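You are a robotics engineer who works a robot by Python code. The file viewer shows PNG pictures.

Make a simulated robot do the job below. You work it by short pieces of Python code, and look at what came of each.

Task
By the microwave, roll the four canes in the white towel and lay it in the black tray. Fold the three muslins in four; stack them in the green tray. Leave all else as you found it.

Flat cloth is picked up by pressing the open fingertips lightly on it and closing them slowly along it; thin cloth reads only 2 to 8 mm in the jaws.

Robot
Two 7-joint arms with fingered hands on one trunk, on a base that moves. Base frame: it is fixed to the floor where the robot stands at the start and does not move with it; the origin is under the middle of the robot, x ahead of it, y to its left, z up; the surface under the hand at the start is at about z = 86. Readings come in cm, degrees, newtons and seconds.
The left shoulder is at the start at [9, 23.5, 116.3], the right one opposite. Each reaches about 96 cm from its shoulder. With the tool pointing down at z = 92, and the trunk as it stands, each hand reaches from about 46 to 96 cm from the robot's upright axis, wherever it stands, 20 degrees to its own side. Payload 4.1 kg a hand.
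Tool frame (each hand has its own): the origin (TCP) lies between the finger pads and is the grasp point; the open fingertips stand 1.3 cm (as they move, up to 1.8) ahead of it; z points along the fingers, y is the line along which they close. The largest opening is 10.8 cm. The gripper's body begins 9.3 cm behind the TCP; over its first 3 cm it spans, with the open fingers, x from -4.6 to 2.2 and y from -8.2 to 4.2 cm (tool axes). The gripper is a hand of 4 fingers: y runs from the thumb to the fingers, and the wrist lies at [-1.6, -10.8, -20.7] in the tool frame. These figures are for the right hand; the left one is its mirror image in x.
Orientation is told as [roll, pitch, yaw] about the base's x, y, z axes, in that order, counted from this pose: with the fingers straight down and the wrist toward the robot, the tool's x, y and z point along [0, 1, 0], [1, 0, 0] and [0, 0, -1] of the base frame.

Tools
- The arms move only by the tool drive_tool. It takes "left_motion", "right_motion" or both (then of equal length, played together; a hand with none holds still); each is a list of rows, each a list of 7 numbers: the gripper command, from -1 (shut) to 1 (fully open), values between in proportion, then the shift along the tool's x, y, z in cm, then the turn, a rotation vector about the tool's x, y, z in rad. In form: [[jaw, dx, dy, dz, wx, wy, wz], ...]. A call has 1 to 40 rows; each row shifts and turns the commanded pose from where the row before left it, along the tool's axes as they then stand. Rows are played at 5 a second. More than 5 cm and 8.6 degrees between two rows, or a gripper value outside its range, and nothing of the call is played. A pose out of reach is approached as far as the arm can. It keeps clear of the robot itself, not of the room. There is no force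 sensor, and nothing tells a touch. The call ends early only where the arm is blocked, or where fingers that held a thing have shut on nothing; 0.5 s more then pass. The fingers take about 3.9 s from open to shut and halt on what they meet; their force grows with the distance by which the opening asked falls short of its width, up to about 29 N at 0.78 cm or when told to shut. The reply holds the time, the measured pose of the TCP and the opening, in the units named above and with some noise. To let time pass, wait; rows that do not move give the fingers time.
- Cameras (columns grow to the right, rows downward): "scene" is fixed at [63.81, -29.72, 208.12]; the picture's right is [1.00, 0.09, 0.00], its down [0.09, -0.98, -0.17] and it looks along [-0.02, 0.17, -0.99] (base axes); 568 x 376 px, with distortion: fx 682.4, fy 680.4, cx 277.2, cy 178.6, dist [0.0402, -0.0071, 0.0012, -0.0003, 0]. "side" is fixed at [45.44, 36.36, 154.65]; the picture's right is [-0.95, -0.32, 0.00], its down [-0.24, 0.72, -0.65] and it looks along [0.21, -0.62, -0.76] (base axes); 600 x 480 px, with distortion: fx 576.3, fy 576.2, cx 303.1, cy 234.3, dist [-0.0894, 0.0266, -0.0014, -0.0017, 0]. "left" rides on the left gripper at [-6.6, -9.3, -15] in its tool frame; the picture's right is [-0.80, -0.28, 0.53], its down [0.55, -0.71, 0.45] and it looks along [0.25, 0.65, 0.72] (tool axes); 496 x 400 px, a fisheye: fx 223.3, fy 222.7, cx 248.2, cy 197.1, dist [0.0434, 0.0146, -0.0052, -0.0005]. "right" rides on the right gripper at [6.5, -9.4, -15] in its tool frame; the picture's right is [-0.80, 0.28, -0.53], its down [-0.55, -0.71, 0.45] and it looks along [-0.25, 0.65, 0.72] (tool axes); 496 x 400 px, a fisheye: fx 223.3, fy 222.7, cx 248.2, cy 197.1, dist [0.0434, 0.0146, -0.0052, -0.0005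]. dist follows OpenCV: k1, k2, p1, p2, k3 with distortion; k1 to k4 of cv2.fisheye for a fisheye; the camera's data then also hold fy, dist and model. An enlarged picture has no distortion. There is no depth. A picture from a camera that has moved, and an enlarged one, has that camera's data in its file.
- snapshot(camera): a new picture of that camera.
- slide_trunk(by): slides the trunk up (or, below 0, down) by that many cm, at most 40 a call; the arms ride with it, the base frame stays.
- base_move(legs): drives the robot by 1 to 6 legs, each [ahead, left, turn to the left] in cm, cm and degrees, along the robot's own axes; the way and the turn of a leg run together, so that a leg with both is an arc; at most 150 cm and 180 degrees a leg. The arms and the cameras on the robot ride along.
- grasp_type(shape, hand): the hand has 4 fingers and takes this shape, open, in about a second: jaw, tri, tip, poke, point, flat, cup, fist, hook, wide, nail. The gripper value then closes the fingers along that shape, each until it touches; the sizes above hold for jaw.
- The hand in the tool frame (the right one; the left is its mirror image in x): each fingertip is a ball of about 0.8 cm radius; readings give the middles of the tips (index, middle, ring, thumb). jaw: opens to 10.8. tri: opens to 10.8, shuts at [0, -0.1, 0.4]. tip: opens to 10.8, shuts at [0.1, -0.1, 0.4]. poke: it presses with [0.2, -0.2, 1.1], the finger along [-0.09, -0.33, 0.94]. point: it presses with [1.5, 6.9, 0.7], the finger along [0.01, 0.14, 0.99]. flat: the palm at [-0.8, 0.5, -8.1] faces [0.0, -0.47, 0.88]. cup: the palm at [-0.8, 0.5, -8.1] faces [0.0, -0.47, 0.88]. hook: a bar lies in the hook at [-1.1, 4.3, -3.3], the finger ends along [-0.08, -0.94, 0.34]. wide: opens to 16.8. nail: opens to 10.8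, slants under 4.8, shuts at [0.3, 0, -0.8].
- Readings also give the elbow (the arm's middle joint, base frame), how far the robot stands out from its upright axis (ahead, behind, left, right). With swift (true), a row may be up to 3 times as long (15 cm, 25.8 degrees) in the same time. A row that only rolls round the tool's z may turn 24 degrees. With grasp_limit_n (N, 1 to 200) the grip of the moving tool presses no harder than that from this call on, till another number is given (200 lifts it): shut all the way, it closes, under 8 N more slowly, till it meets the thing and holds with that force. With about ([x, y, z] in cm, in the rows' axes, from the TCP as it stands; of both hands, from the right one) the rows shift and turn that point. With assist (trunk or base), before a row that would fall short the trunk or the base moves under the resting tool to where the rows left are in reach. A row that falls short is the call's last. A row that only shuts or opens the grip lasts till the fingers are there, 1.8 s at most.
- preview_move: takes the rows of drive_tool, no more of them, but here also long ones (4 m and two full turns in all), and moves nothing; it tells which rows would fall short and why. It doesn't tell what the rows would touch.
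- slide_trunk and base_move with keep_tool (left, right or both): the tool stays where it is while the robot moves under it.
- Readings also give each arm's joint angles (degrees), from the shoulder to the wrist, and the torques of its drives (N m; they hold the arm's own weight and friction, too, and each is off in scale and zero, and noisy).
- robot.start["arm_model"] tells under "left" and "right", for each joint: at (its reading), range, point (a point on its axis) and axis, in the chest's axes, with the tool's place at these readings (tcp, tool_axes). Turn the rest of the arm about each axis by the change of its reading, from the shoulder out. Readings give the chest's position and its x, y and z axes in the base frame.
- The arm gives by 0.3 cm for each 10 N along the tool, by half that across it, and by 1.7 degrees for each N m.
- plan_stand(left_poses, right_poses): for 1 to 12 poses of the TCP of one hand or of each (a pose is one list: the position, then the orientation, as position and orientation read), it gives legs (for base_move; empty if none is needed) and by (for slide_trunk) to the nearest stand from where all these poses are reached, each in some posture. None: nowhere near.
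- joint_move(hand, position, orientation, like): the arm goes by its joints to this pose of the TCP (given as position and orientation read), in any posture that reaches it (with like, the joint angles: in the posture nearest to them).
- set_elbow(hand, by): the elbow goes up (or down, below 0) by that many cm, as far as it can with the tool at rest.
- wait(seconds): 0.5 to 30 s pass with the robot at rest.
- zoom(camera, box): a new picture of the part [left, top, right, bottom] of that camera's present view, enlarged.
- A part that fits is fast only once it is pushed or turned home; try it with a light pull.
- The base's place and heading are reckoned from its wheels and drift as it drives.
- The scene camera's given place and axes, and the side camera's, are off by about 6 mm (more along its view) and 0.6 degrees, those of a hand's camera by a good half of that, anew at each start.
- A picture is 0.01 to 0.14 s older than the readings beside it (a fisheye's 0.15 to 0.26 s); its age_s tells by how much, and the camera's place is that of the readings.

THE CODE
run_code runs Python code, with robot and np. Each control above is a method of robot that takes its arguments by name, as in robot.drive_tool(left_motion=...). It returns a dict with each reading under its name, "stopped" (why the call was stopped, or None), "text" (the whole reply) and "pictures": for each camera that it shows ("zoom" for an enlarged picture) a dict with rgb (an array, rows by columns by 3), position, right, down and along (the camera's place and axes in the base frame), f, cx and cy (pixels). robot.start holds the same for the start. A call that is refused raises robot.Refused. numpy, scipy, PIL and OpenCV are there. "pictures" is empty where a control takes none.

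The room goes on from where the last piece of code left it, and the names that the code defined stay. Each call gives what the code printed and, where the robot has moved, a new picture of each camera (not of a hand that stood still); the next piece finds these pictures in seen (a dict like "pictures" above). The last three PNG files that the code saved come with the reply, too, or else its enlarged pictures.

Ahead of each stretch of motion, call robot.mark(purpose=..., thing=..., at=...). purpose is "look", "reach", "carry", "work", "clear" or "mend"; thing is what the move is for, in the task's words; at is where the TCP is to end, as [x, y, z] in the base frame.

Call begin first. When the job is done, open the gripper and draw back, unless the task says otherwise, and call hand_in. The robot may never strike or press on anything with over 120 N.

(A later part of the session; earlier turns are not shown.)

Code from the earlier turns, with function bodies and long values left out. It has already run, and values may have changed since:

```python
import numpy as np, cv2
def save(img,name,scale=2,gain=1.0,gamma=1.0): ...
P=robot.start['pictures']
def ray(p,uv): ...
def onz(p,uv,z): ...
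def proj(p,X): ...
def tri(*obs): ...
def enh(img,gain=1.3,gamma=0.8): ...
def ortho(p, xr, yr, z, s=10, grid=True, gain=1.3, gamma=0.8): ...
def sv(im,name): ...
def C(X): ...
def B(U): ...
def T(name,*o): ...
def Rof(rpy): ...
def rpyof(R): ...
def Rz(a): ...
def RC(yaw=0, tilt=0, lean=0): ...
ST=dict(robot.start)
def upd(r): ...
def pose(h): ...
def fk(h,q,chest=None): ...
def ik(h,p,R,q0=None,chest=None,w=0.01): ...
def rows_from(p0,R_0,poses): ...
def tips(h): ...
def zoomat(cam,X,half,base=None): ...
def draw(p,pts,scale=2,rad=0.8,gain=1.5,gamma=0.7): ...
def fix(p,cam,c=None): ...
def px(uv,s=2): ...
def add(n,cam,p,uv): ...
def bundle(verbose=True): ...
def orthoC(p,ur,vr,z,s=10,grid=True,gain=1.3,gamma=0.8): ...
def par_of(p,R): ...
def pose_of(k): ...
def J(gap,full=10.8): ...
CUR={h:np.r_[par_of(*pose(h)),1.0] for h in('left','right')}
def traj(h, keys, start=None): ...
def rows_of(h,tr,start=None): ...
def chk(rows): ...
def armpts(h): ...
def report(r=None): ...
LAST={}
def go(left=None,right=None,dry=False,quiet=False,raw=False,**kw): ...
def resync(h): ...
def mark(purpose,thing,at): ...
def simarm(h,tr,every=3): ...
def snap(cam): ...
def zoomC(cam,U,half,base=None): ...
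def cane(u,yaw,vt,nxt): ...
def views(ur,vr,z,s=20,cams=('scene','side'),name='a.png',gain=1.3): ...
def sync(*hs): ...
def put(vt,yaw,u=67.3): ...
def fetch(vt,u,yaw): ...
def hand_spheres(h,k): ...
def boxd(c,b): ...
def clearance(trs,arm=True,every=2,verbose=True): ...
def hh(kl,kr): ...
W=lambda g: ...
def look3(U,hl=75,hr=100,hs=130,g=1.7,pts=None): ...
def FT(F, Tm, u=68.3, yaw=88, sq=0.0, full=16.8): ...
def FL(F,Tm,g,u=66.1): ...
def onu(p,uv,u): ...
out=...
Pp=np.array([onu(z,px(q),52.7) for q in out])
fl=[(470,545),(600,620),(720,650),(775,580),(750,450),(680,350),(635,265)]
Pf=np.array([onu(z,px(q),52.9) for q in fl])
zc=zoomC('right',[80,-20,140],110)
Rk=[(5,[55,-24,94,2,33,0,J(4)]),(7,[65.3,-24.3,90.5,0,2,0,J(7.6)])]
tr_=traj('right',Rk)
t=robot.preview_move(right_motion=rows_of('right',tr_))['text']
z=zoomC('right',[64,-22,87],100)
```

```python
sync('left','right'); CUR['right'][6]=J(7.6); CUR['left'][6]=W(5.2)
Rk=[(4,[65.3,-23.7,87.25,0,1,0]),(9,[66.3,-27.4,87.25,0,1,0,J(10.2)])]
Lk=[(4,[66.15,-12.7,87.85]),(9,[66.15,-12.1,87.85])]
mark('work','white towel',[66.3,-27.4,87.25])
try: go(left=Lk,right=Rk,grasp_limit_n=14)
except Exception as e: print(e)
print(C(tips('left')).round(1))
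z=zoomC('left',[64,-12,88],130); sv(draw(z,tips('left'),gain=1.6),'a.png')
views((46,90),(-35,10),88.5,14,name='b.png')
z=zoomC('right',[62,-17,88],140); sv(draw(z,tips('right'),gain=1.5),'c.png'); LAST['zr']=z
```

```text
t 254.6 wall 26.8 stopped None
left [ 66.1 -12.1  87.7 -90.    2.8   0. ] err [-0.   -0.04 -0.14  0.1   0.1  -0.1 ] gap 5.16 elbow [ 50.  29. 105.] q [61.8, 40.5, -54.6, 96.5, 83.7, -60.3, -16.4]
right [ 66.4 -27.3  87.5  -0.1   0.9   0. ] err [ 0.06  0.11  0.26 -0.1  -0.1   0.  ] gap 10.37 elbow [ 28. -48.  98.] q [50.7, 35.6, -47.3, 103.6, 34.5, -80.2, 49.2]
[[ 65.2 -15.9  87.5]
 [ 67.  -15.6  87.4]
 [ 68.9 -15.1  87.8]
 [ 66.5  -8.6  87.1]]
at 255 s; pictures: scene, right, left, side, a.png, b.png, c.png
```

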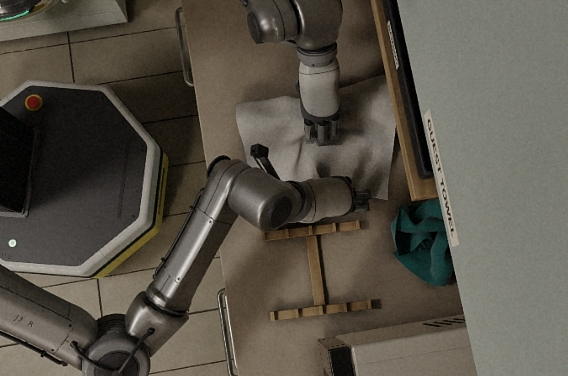

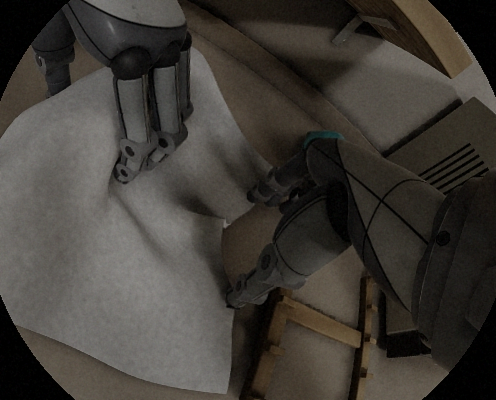

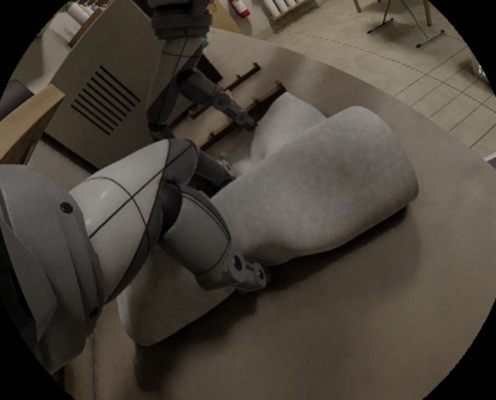

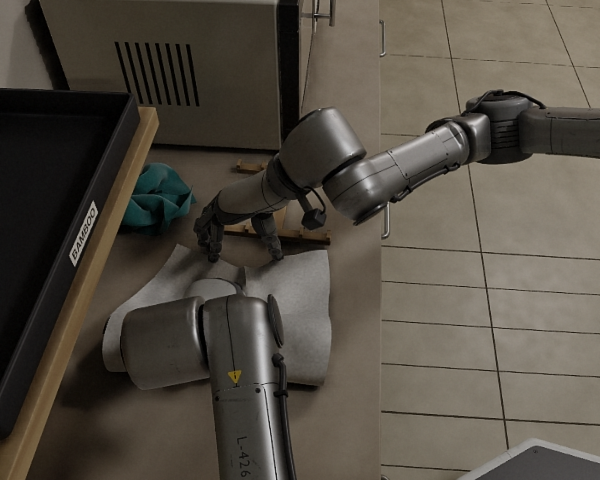

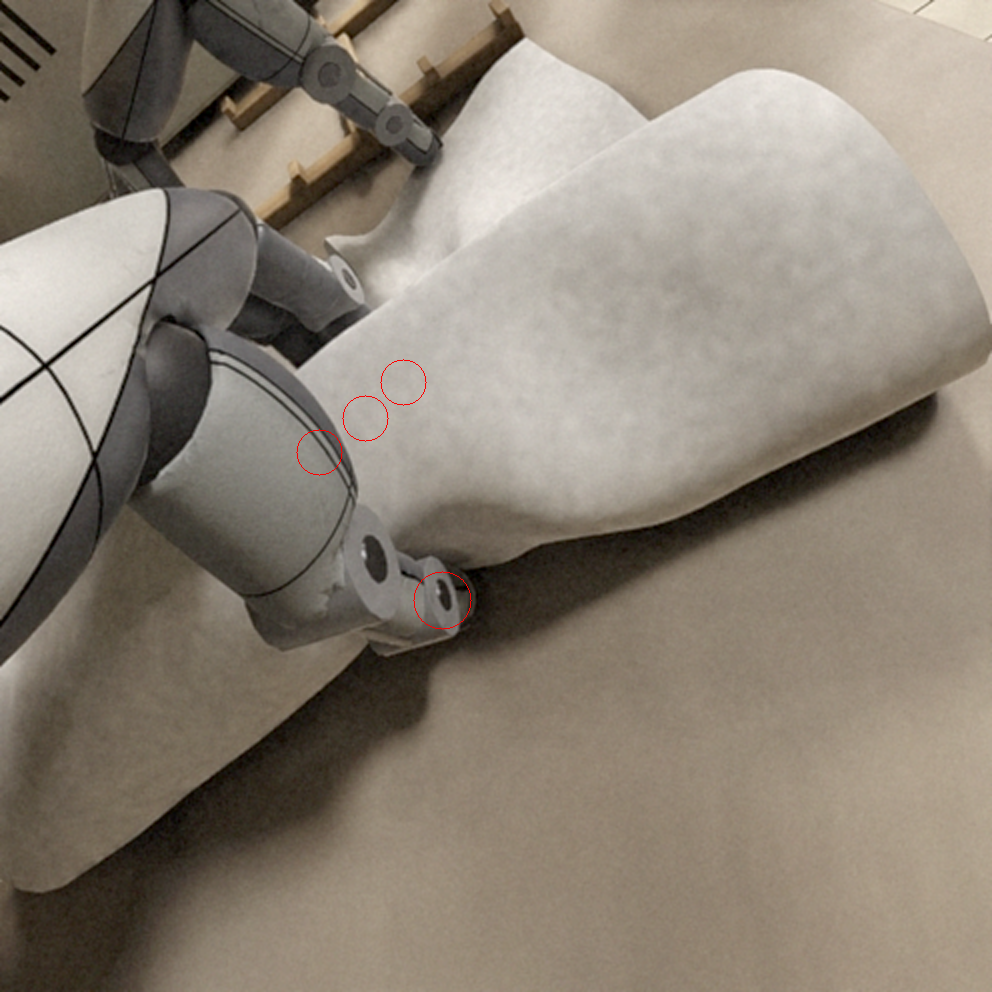

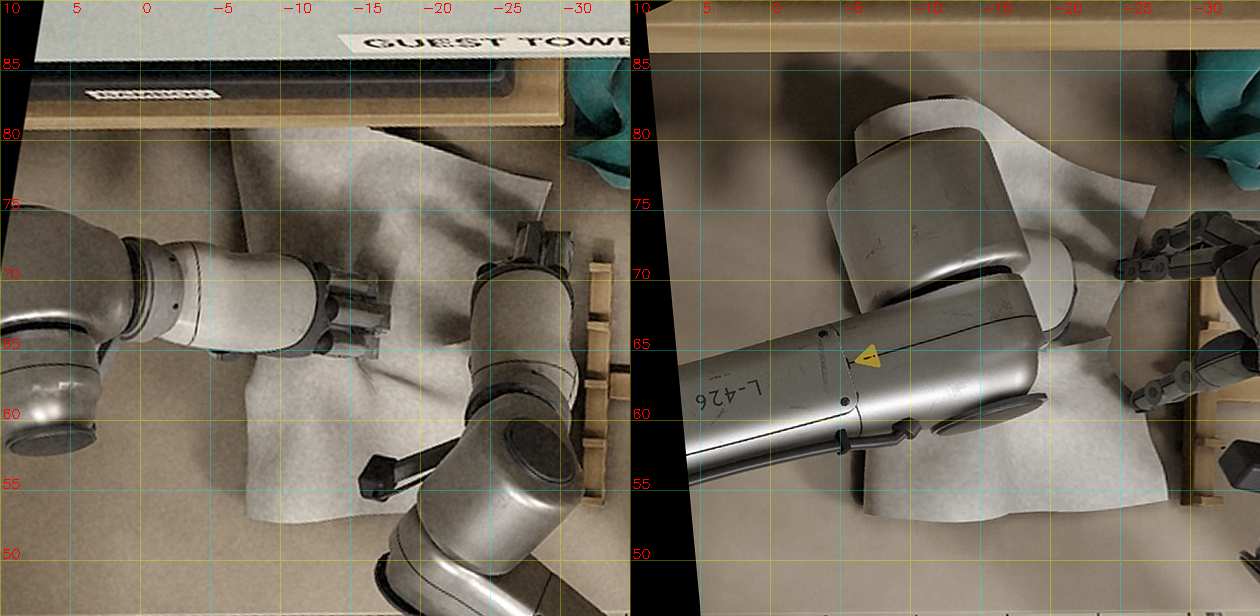

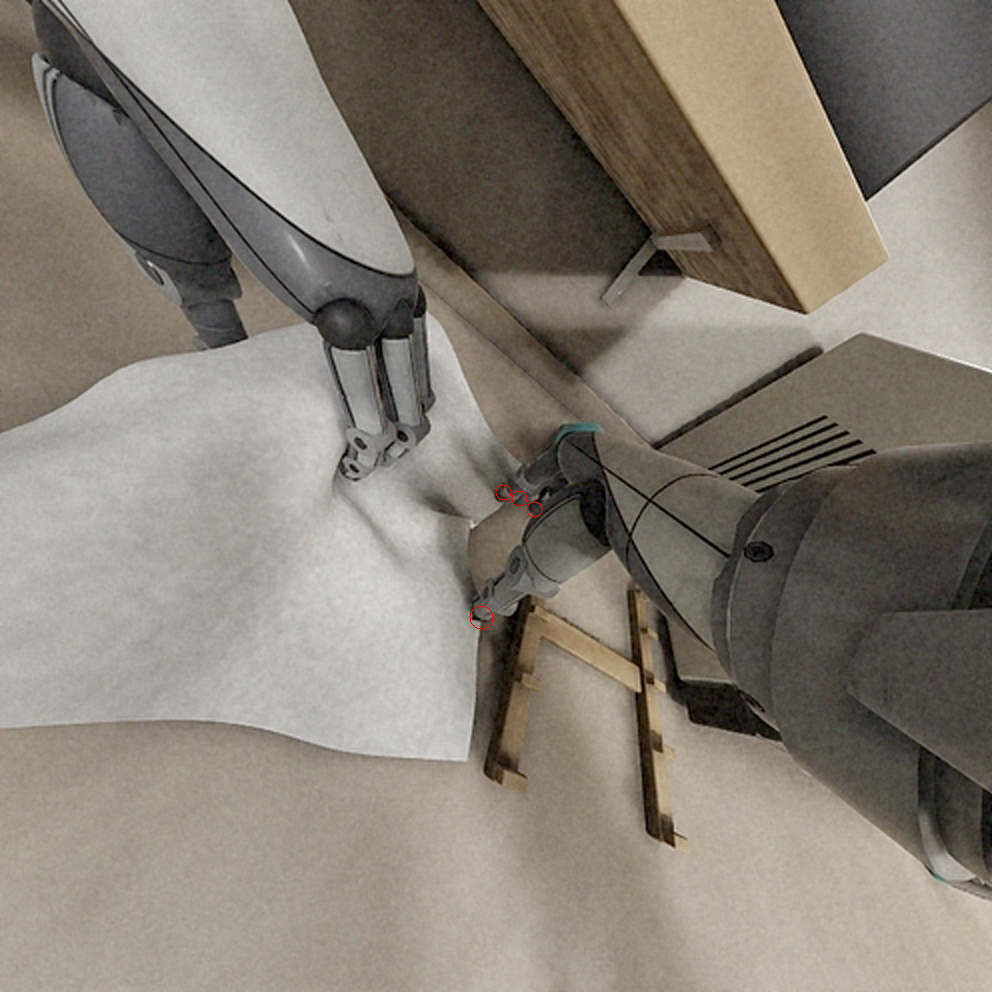

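```python
print(C(tips('right')).round(1),ST['right_fingertips'])
Lk=[(5,[66.15,-12.75,88.35,-90,9,0,W(7.0)]),(2,[])]
Rk=[(2,[66.2,-27.3,89.0]),(5,[65.4,-24.6,89.0,0,1,0,J(7.8)])]
tl_,tr_=traj('left',Lk),traj('right',Rk); clearance({'left':tl_,'right':tr_},every=1)
mark('mend','white towel',[65.4,-24.6,89])
try: go(left=Lk,right=Rk,grasp_limit_n=14)
except Exception as e: print(e)
print(C(tips('left')).round(1))
z=zoomC('left',[64,-12,88],130); sv(draw(z,tips('left'),gain=1.6),'a.png')
views((46,90),(-35,10),86.4,14,name='b.png')
z=zoomC('right',[64,-22,87],110); sv(orthoC(z,(50,80),(-32,-12),86.4,30,gain=1.5),'c.png')
```

```text
[[ 71.8 -26.5  87. ]
 [ 72.2 -28.3  87.2]
 [ 71.8 -30.   87.6]
 [ 60.8 -28.   87.1]] [[0.8, 5.41, 0.62], [-0.98, 5.87, 0.44], [-2.73, 5.46, 0.01], [-0.75, -5.56, 0.29]]
close: {('left', 'shelf'): (3.1, 2, 9), ('left', 'btray'): (3.9, 1, 9)} hands (6.6, 6, (np.int64(4), np.int64(5)))
t 256.8 wall 16.3 stopped None
left [ 66.2 -12.6  88.2 -89.9   8.9  -0.2] err [ 0.04  0.1  -0.17  0.1  -0.1  -0.2 ] gap 7.15 elbow [ 49.  30. 104.] q [59.0, 41.1, -51.7, 97.4, 85.3, -56.3, -18.9]
right [ 65.4 -24.6  88.9  -0.    0.9  -0.1] err [ 0.04  0.03 -0.09 -0.   -0.1  -0.1 ] gap 8.11 elbow [ 29. -47.  98.] q [52.3, 34.4, -48.4, 106.6, 34.1, -84.0, 52.5]
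[[ 65.2 -16.9  88.4]
 [ 67.2 -16.9  88.4]
 [ 69.  -16.9  88.9]
 [ 66.7  -8.4  87.2]]
at 257 s; pictures: scene, right, left, side, a.png, b.png, c.png
```

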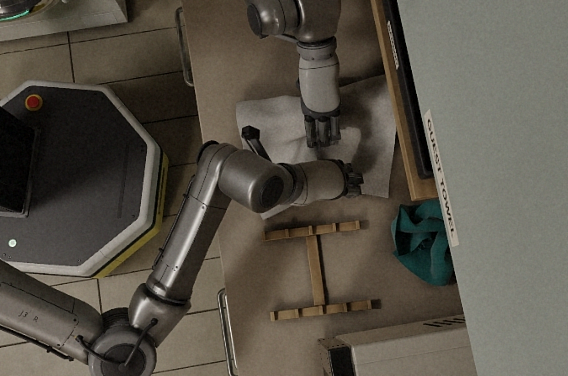

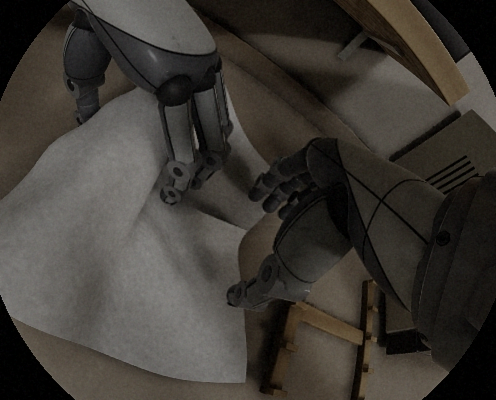

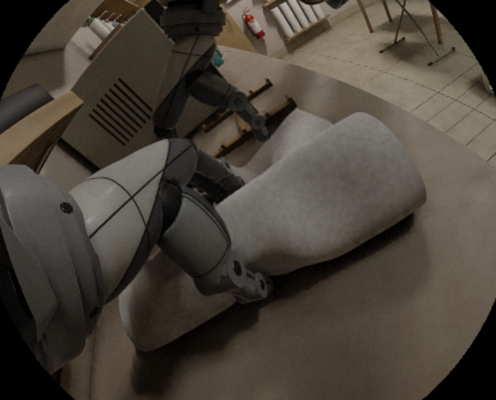

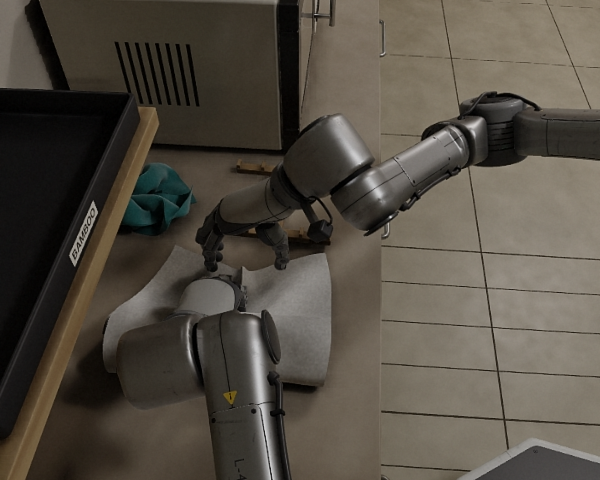

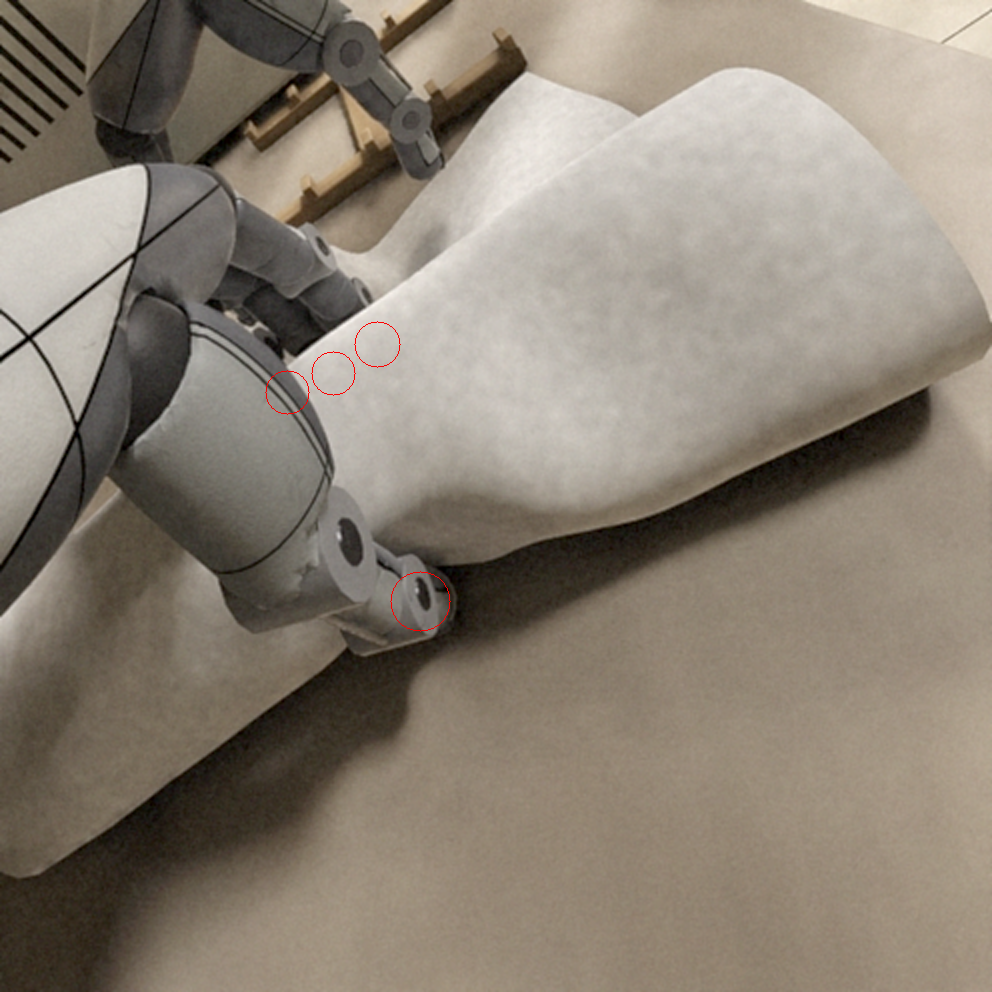

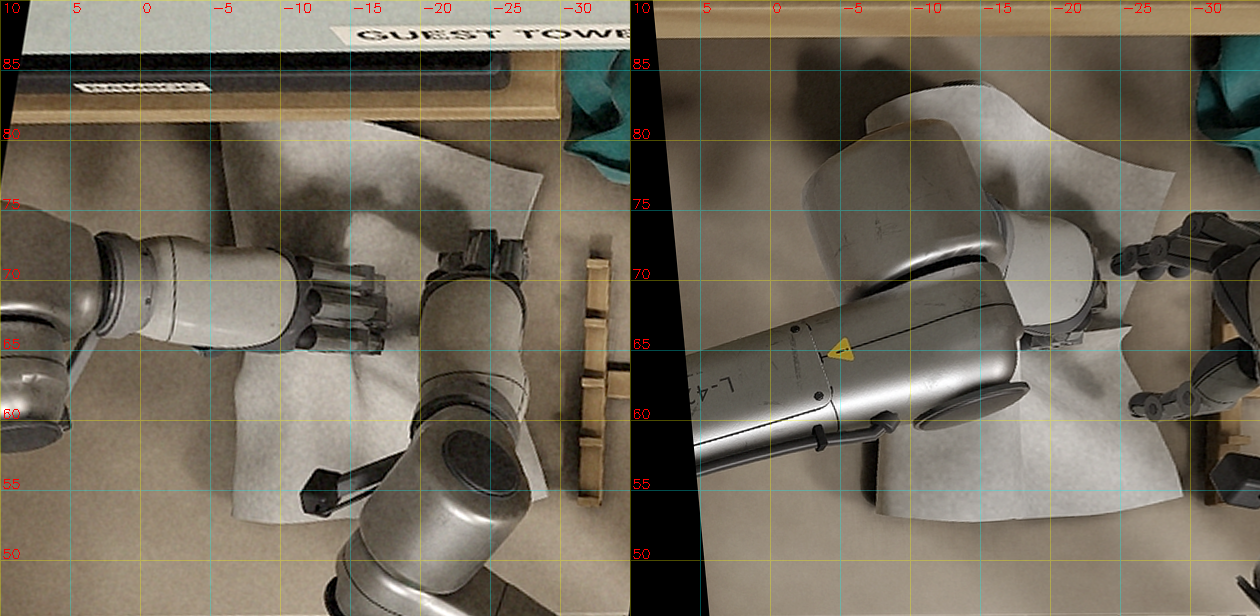

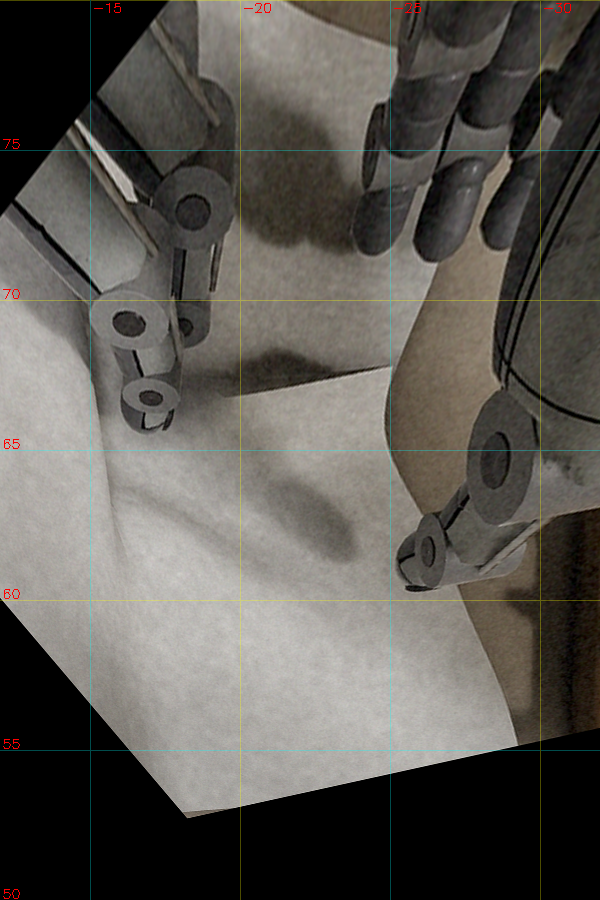

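```python
sync('right'); CUR['right'][6]=J(7.9)
Rk=[(3,[65.8,-23.9,87.25,0,1,0]),(9,[66.3,-27.4,87.25,0,1,0,J(10.5)])]
mark('work','white towel',[66.3,-27.4,87.25])
try: go(right=Rk,grasp_limit_n=200)
except Exception as e: print(e)
print(C(tips('right')).round(1))
z=zoomC('left',[64,-12,88],130); sv(draw(z,tips('left'),gain=1.6),'a.png')
views((46,90),(-35,10),88.5,14,name='b.png')
z=zoomC('right',[62,-17,88],140); sv(draw(z,tips('right'),gain=1.5),'c.png'); LAST['zr']=z
```

```text
t 259.7 wall 25.6 stopped None
left [ 66.2 -12.7  88.2 -89.9   8.9  -0.2] err [ 0.03  0.1  -0.15  0.1  -0.1  -0.2 ] gap 7.01 elbow [ 49.  30. 104.] q [59.1, 41.1, -51.7, 97.4, 85.3, -56.3, -18.9]
right [ 66.3 -27.4  87.4   0.    0.9  -0. ] err [-0.01  0.03  0.17  0.   -0.1  -0.  ] gap 10.37 elbow [ 28. -48.  98.] q [50.8, 36.0, -47.6, 103.9, 34.7, -80.0, 49.3]
[[ 72.3 -26.5  87.1]
 [ 72.5 -28.4  87.1]
 [ 72.2 -30.2  87.5]
 [ 60.2 -28.1  87.2]]
at 260 s; pictures: scene, right, side, a.png, b.png, c.png
```

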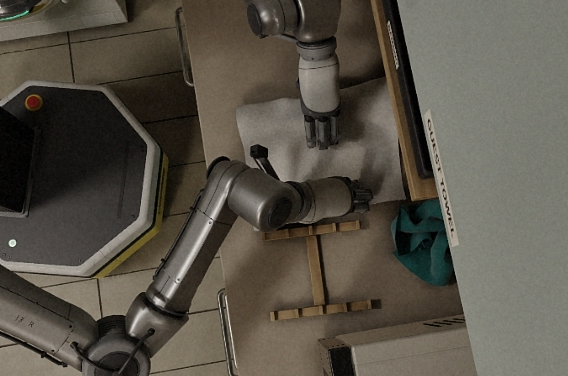

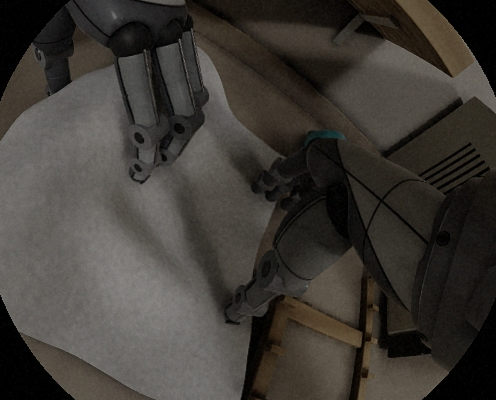

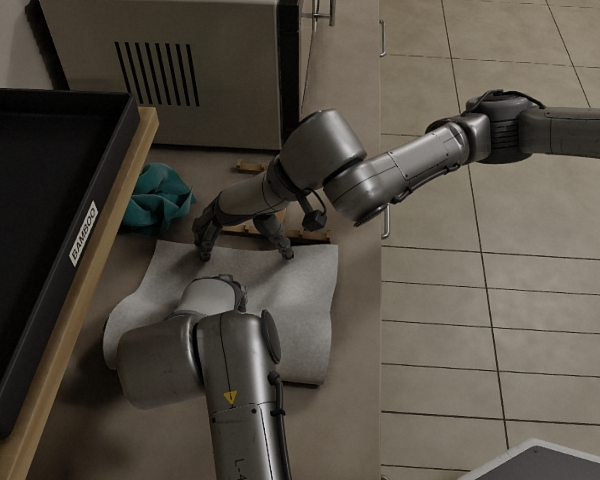

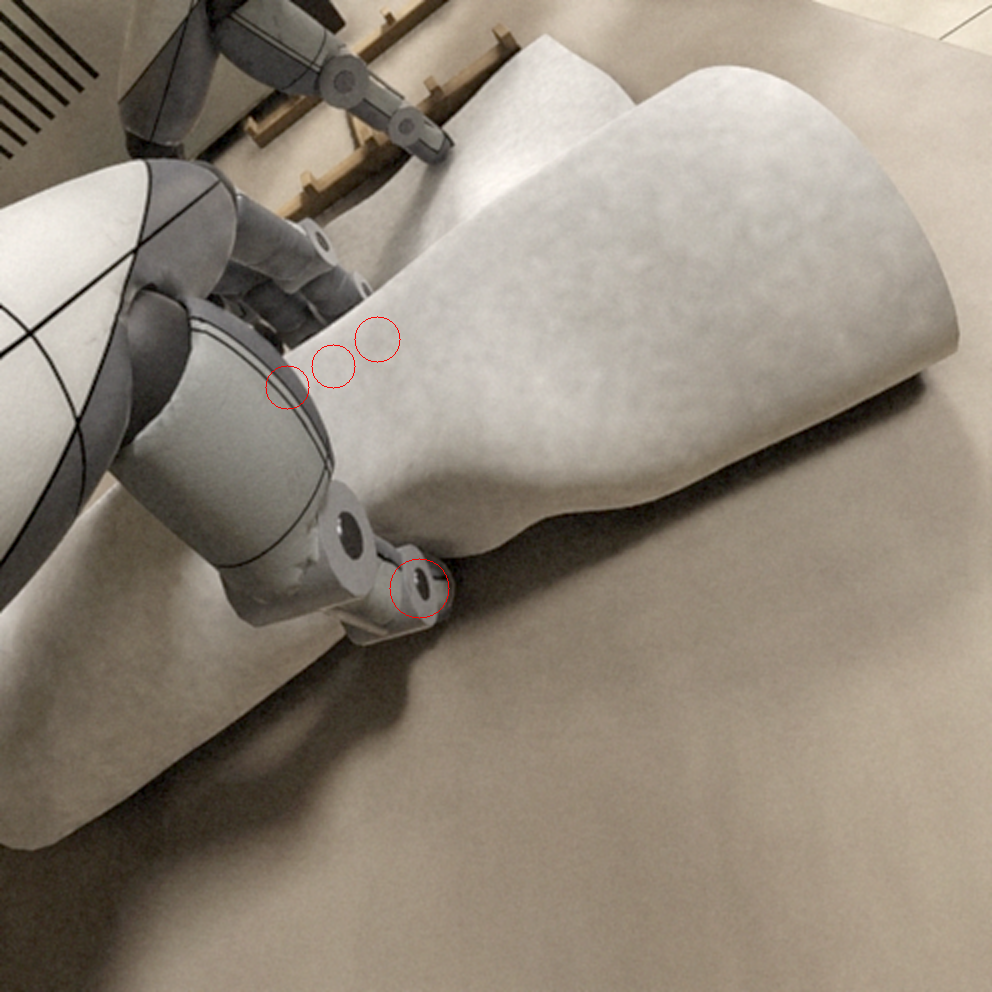

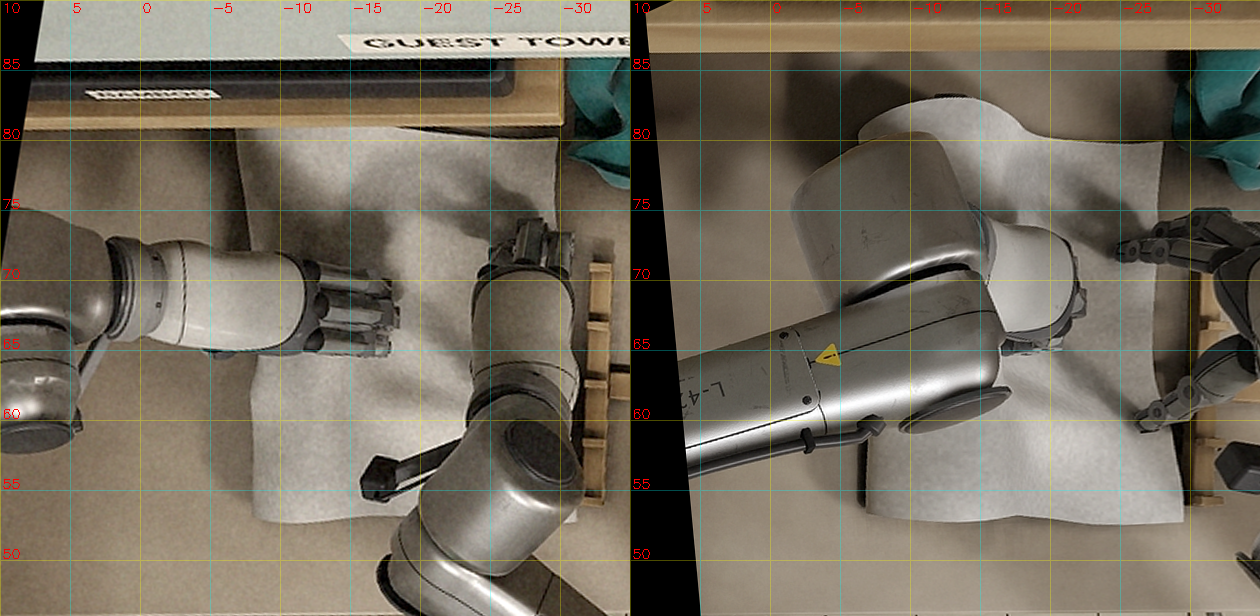

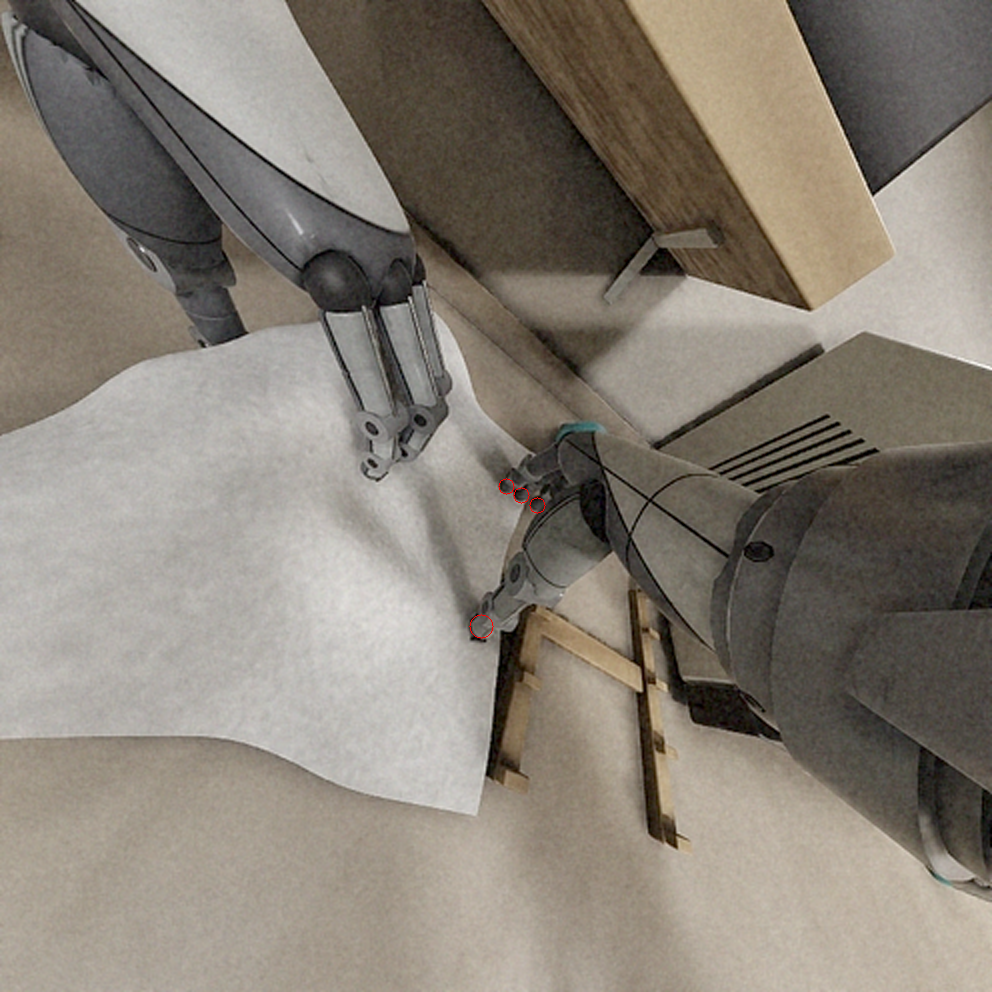

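```python
sync('left'); CUR['left'][6]=W(7.0)
mark('reach','white towel',[66.2,-12.7,87.45])
try: go(left=[(3,[66.2,-12.9,87.5,-90,3,0,W(6.8)]),(7,[66.2,-12.8,87.45,-90,2.7,0,W(3.6)]),(3,[])],grasp_limit_n=12)
except Exception as e: print(e)
print(C(tips('left')).round(1),ST['left_fingertips'])
z=zoomC('left',[64,-12,88],130); sv(draw(z,tips('left'),gain=1.6),'a.png')
views((46,90),(-35,10),88.5,14,name='b.png')
z=zoomC('right',[62,-17,88],140); sv(draw(z,tips('right'),gain=1.5),'c.png'); LAST['zr']=z
```

```text
t 262.9 wall 37.3 stopped None
left [ 66.2 -13.   87.6 -89.9   3.1   0.2] err [-0.01 -0.19  0.14  0.1   0.4   0.2 ] gap 4.85 elbow [ 50.  29. 105.] q [62.0, 39.5, -54.6, 95.7, 83.1, -59.9, -16.2]
right [ 66.2 -27.4  87.4   0.    0.9  -0. ] err [-0.05 -0.03  0.2   0.   -0.1  -0.  ] gap 9.98 elbow [ 28. -48.  98.] q [50.8, 36.0, -47.6, 103.9, 34.7, -80.1, 49.3]
[[ 65.3 -16.4  87.4]
 [ 67.2 -16.3  87.4]
 [ 69.  -16.   87.6]
 [ 66.4 -10.   87.2]] [[-0.92, 3.39, 0.33], [1.02, 3.32, 0.41], [2.82, 3.05, 0.12], [0.25, -3.04, 0.21]]
at 263 s; pictures: scene, left, side, a.png, b.png, c.png
```

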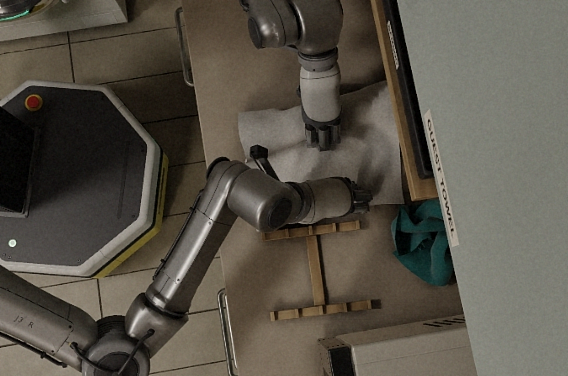

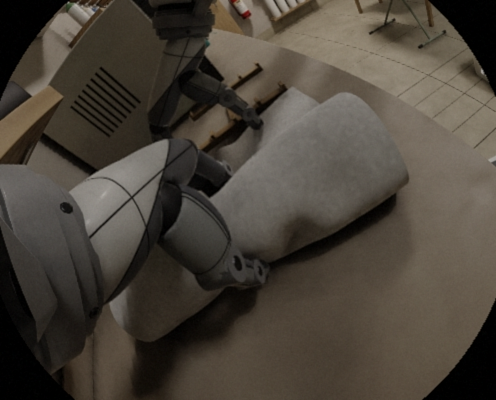

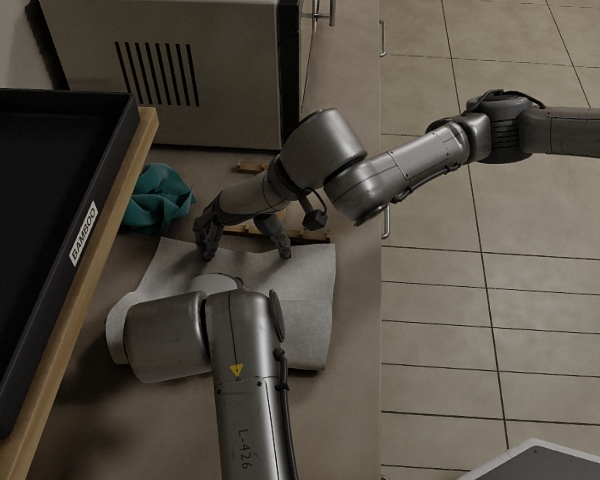

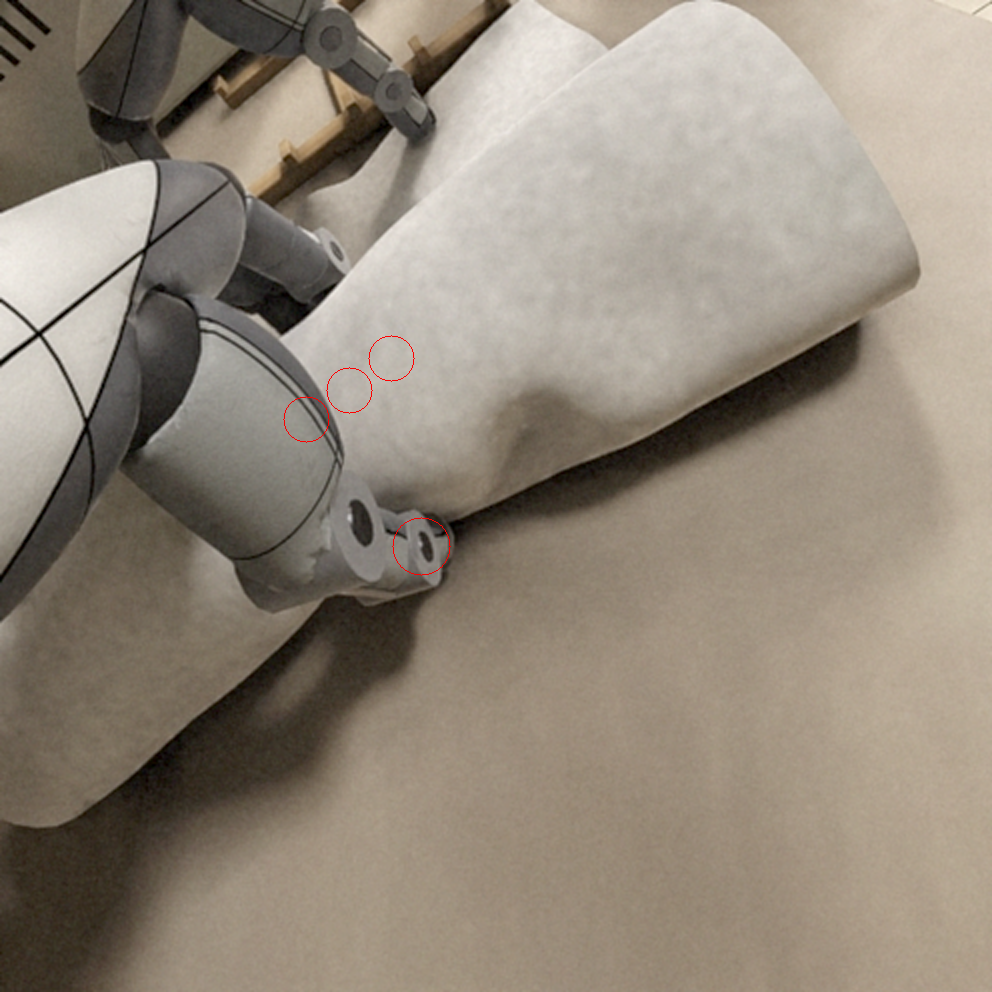

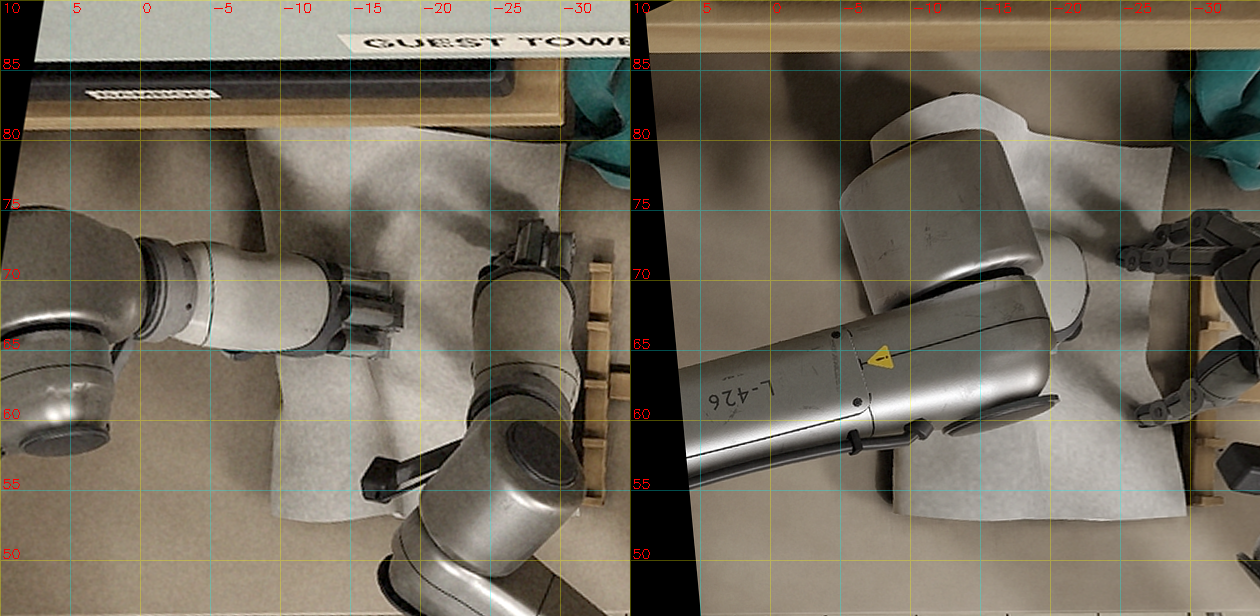

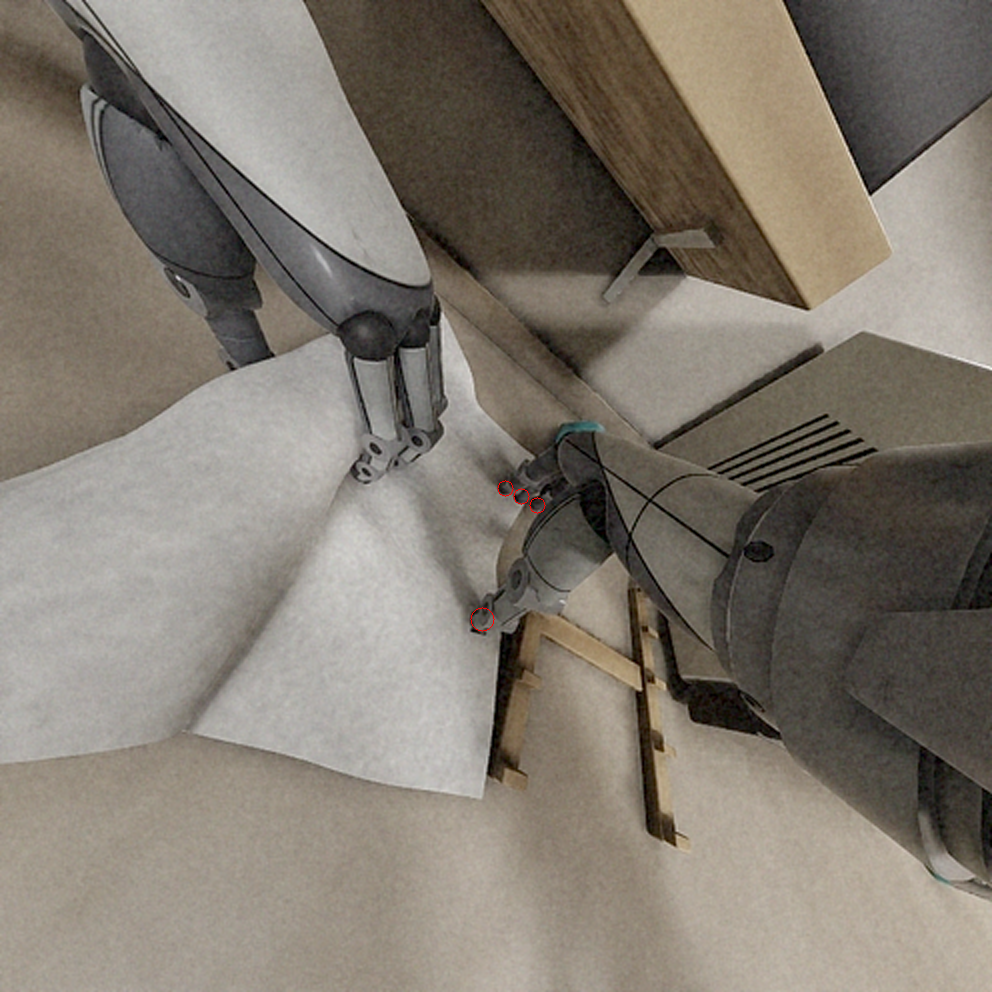

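```python
sync('right'); CUR['right'][6]=J(10.2)
Rk=[(3,[65.5,-27.4,90.5,0,3,0]),(6,[56,-24,94,2,30,0,J(5)]),(6,[50,-19.5,92.5,3,52,0,J(1.5)])]
tr_=traj('right',Rk); clearance({'right':tr_},every=1); print(chk(rows_of('right',tr_)))
t=robot.preview_move(right_motion=rows_of('right',tr_))['text']; print(t); assert 'every row' in t
mark('look','four canes',[50,-19.5,92.5])
go(right=Rk,grasp_limit_n=12)
z=zoomC('right',[54,-12,88],62); sv(draw(z,tips('left'),gain=1.9,gamma=0.55),'c.png'); LAST['zr']=z; print(C(z['position']))
views((46,90),(-35,10),88.5,14,name='b.png')
```

```text
close: {} hands (8.4, 0, (np.int64(4), np.int64(5)))
(np.float64(2.21), np.float64(5.61))
every row is in reach
right fingertips at the last pose, as now bent (base frame): [[56.8, -5.1, 96.5], [57.3, -6.9, 96.8], [57.5, -8.7, 97.0], [50.2, -8.7, 87.6]]
t 266.5 wall 38.7 stopped None
left [ 66.2 -13.   87.6 -90.    3.1   0.2] err [-0.01 -0.17  0.14 -0.    0.4   0.2 ] gap 4.8 elbow [ 50.  29. 105.] q [62.0, 39.4, -54.6, 95.5, 83.1, -60.0, -16.4]
right [ 50.1 -19.5  92.3   3.   52.3  -0.4] err [ 0.05  0.03 -0.23 -0.    0.3  -0.4 ] gap 1.66 elbow [  8. -46.  84.] q [14.2, 34.5, -54.6, 131.2, -45.6, -56.3, 69.4]
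[ 32.05 -13.53  93.86]
at 267 s; pictures: scene, right, side, c.png, b.png
```

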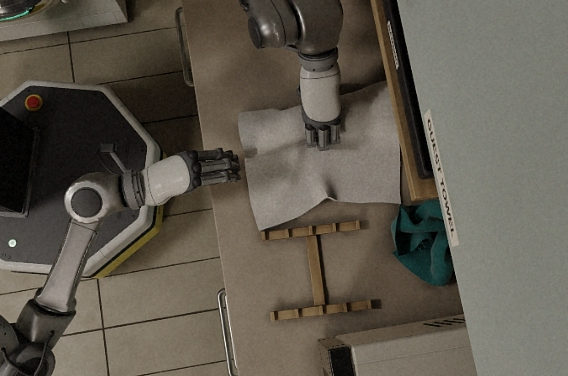

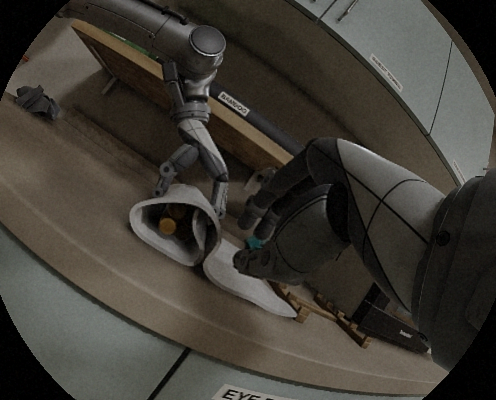

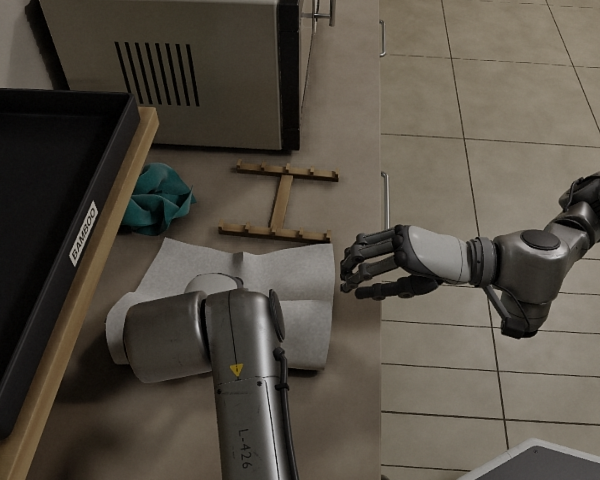

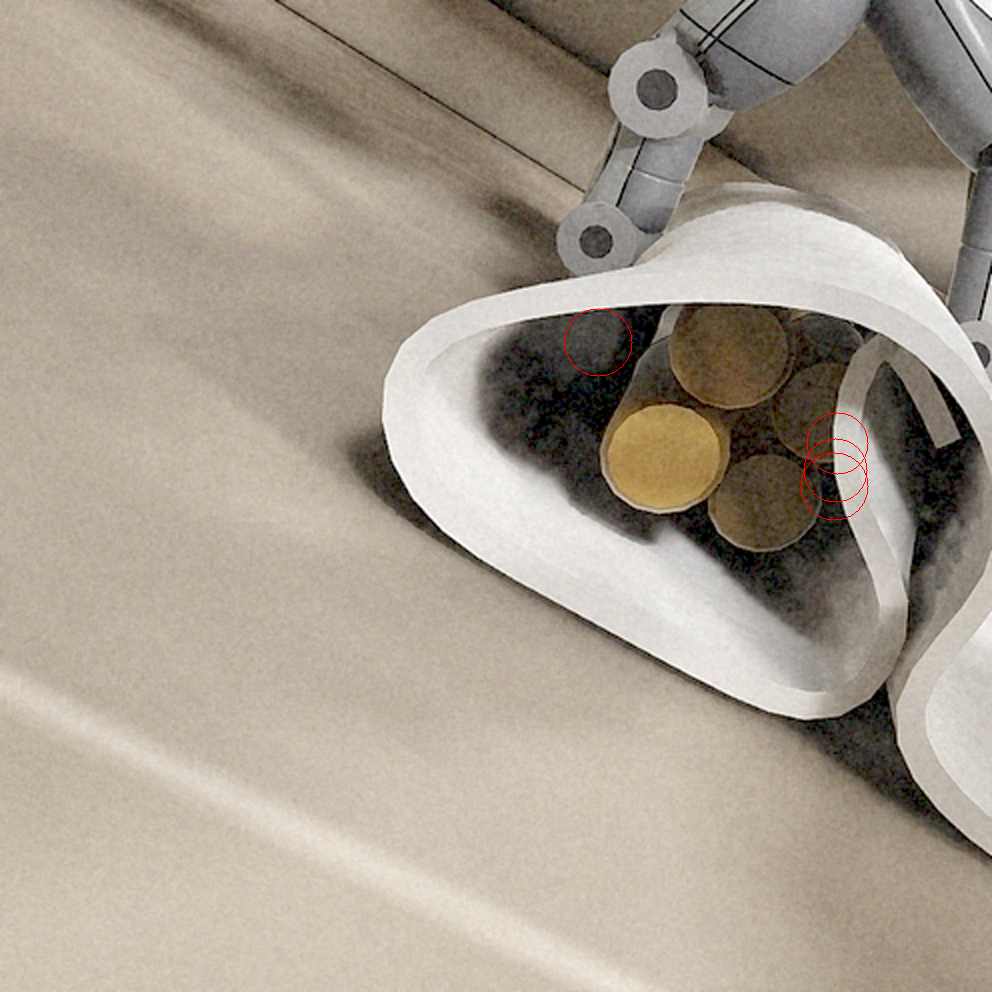

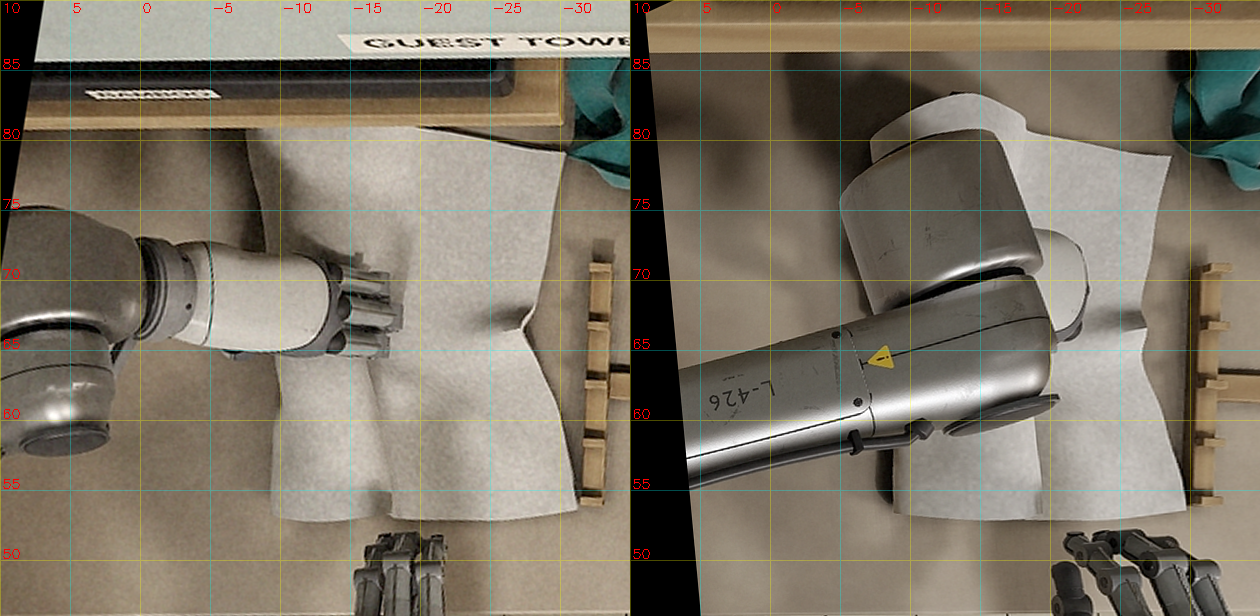

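```python
zs=[zoomC('right',[56,-14.5,89.3],34) for i in range(4)]
z=dict(zs[0]); z['rgb']=np.mean([a['rgb'].astype(float) for a in zs],0).astype(np.uint8)
sv(draw(z,[],gain=3.0,gamma=0.5),'c.png'); LAST['zr2']=z
z=zoomC('side',[81,-14,89],40); sv(draw(z,[],gain=2.2,gamma=0.6),'a.png')
```

```text
at 267 s; pictures: c.png, a.png
```

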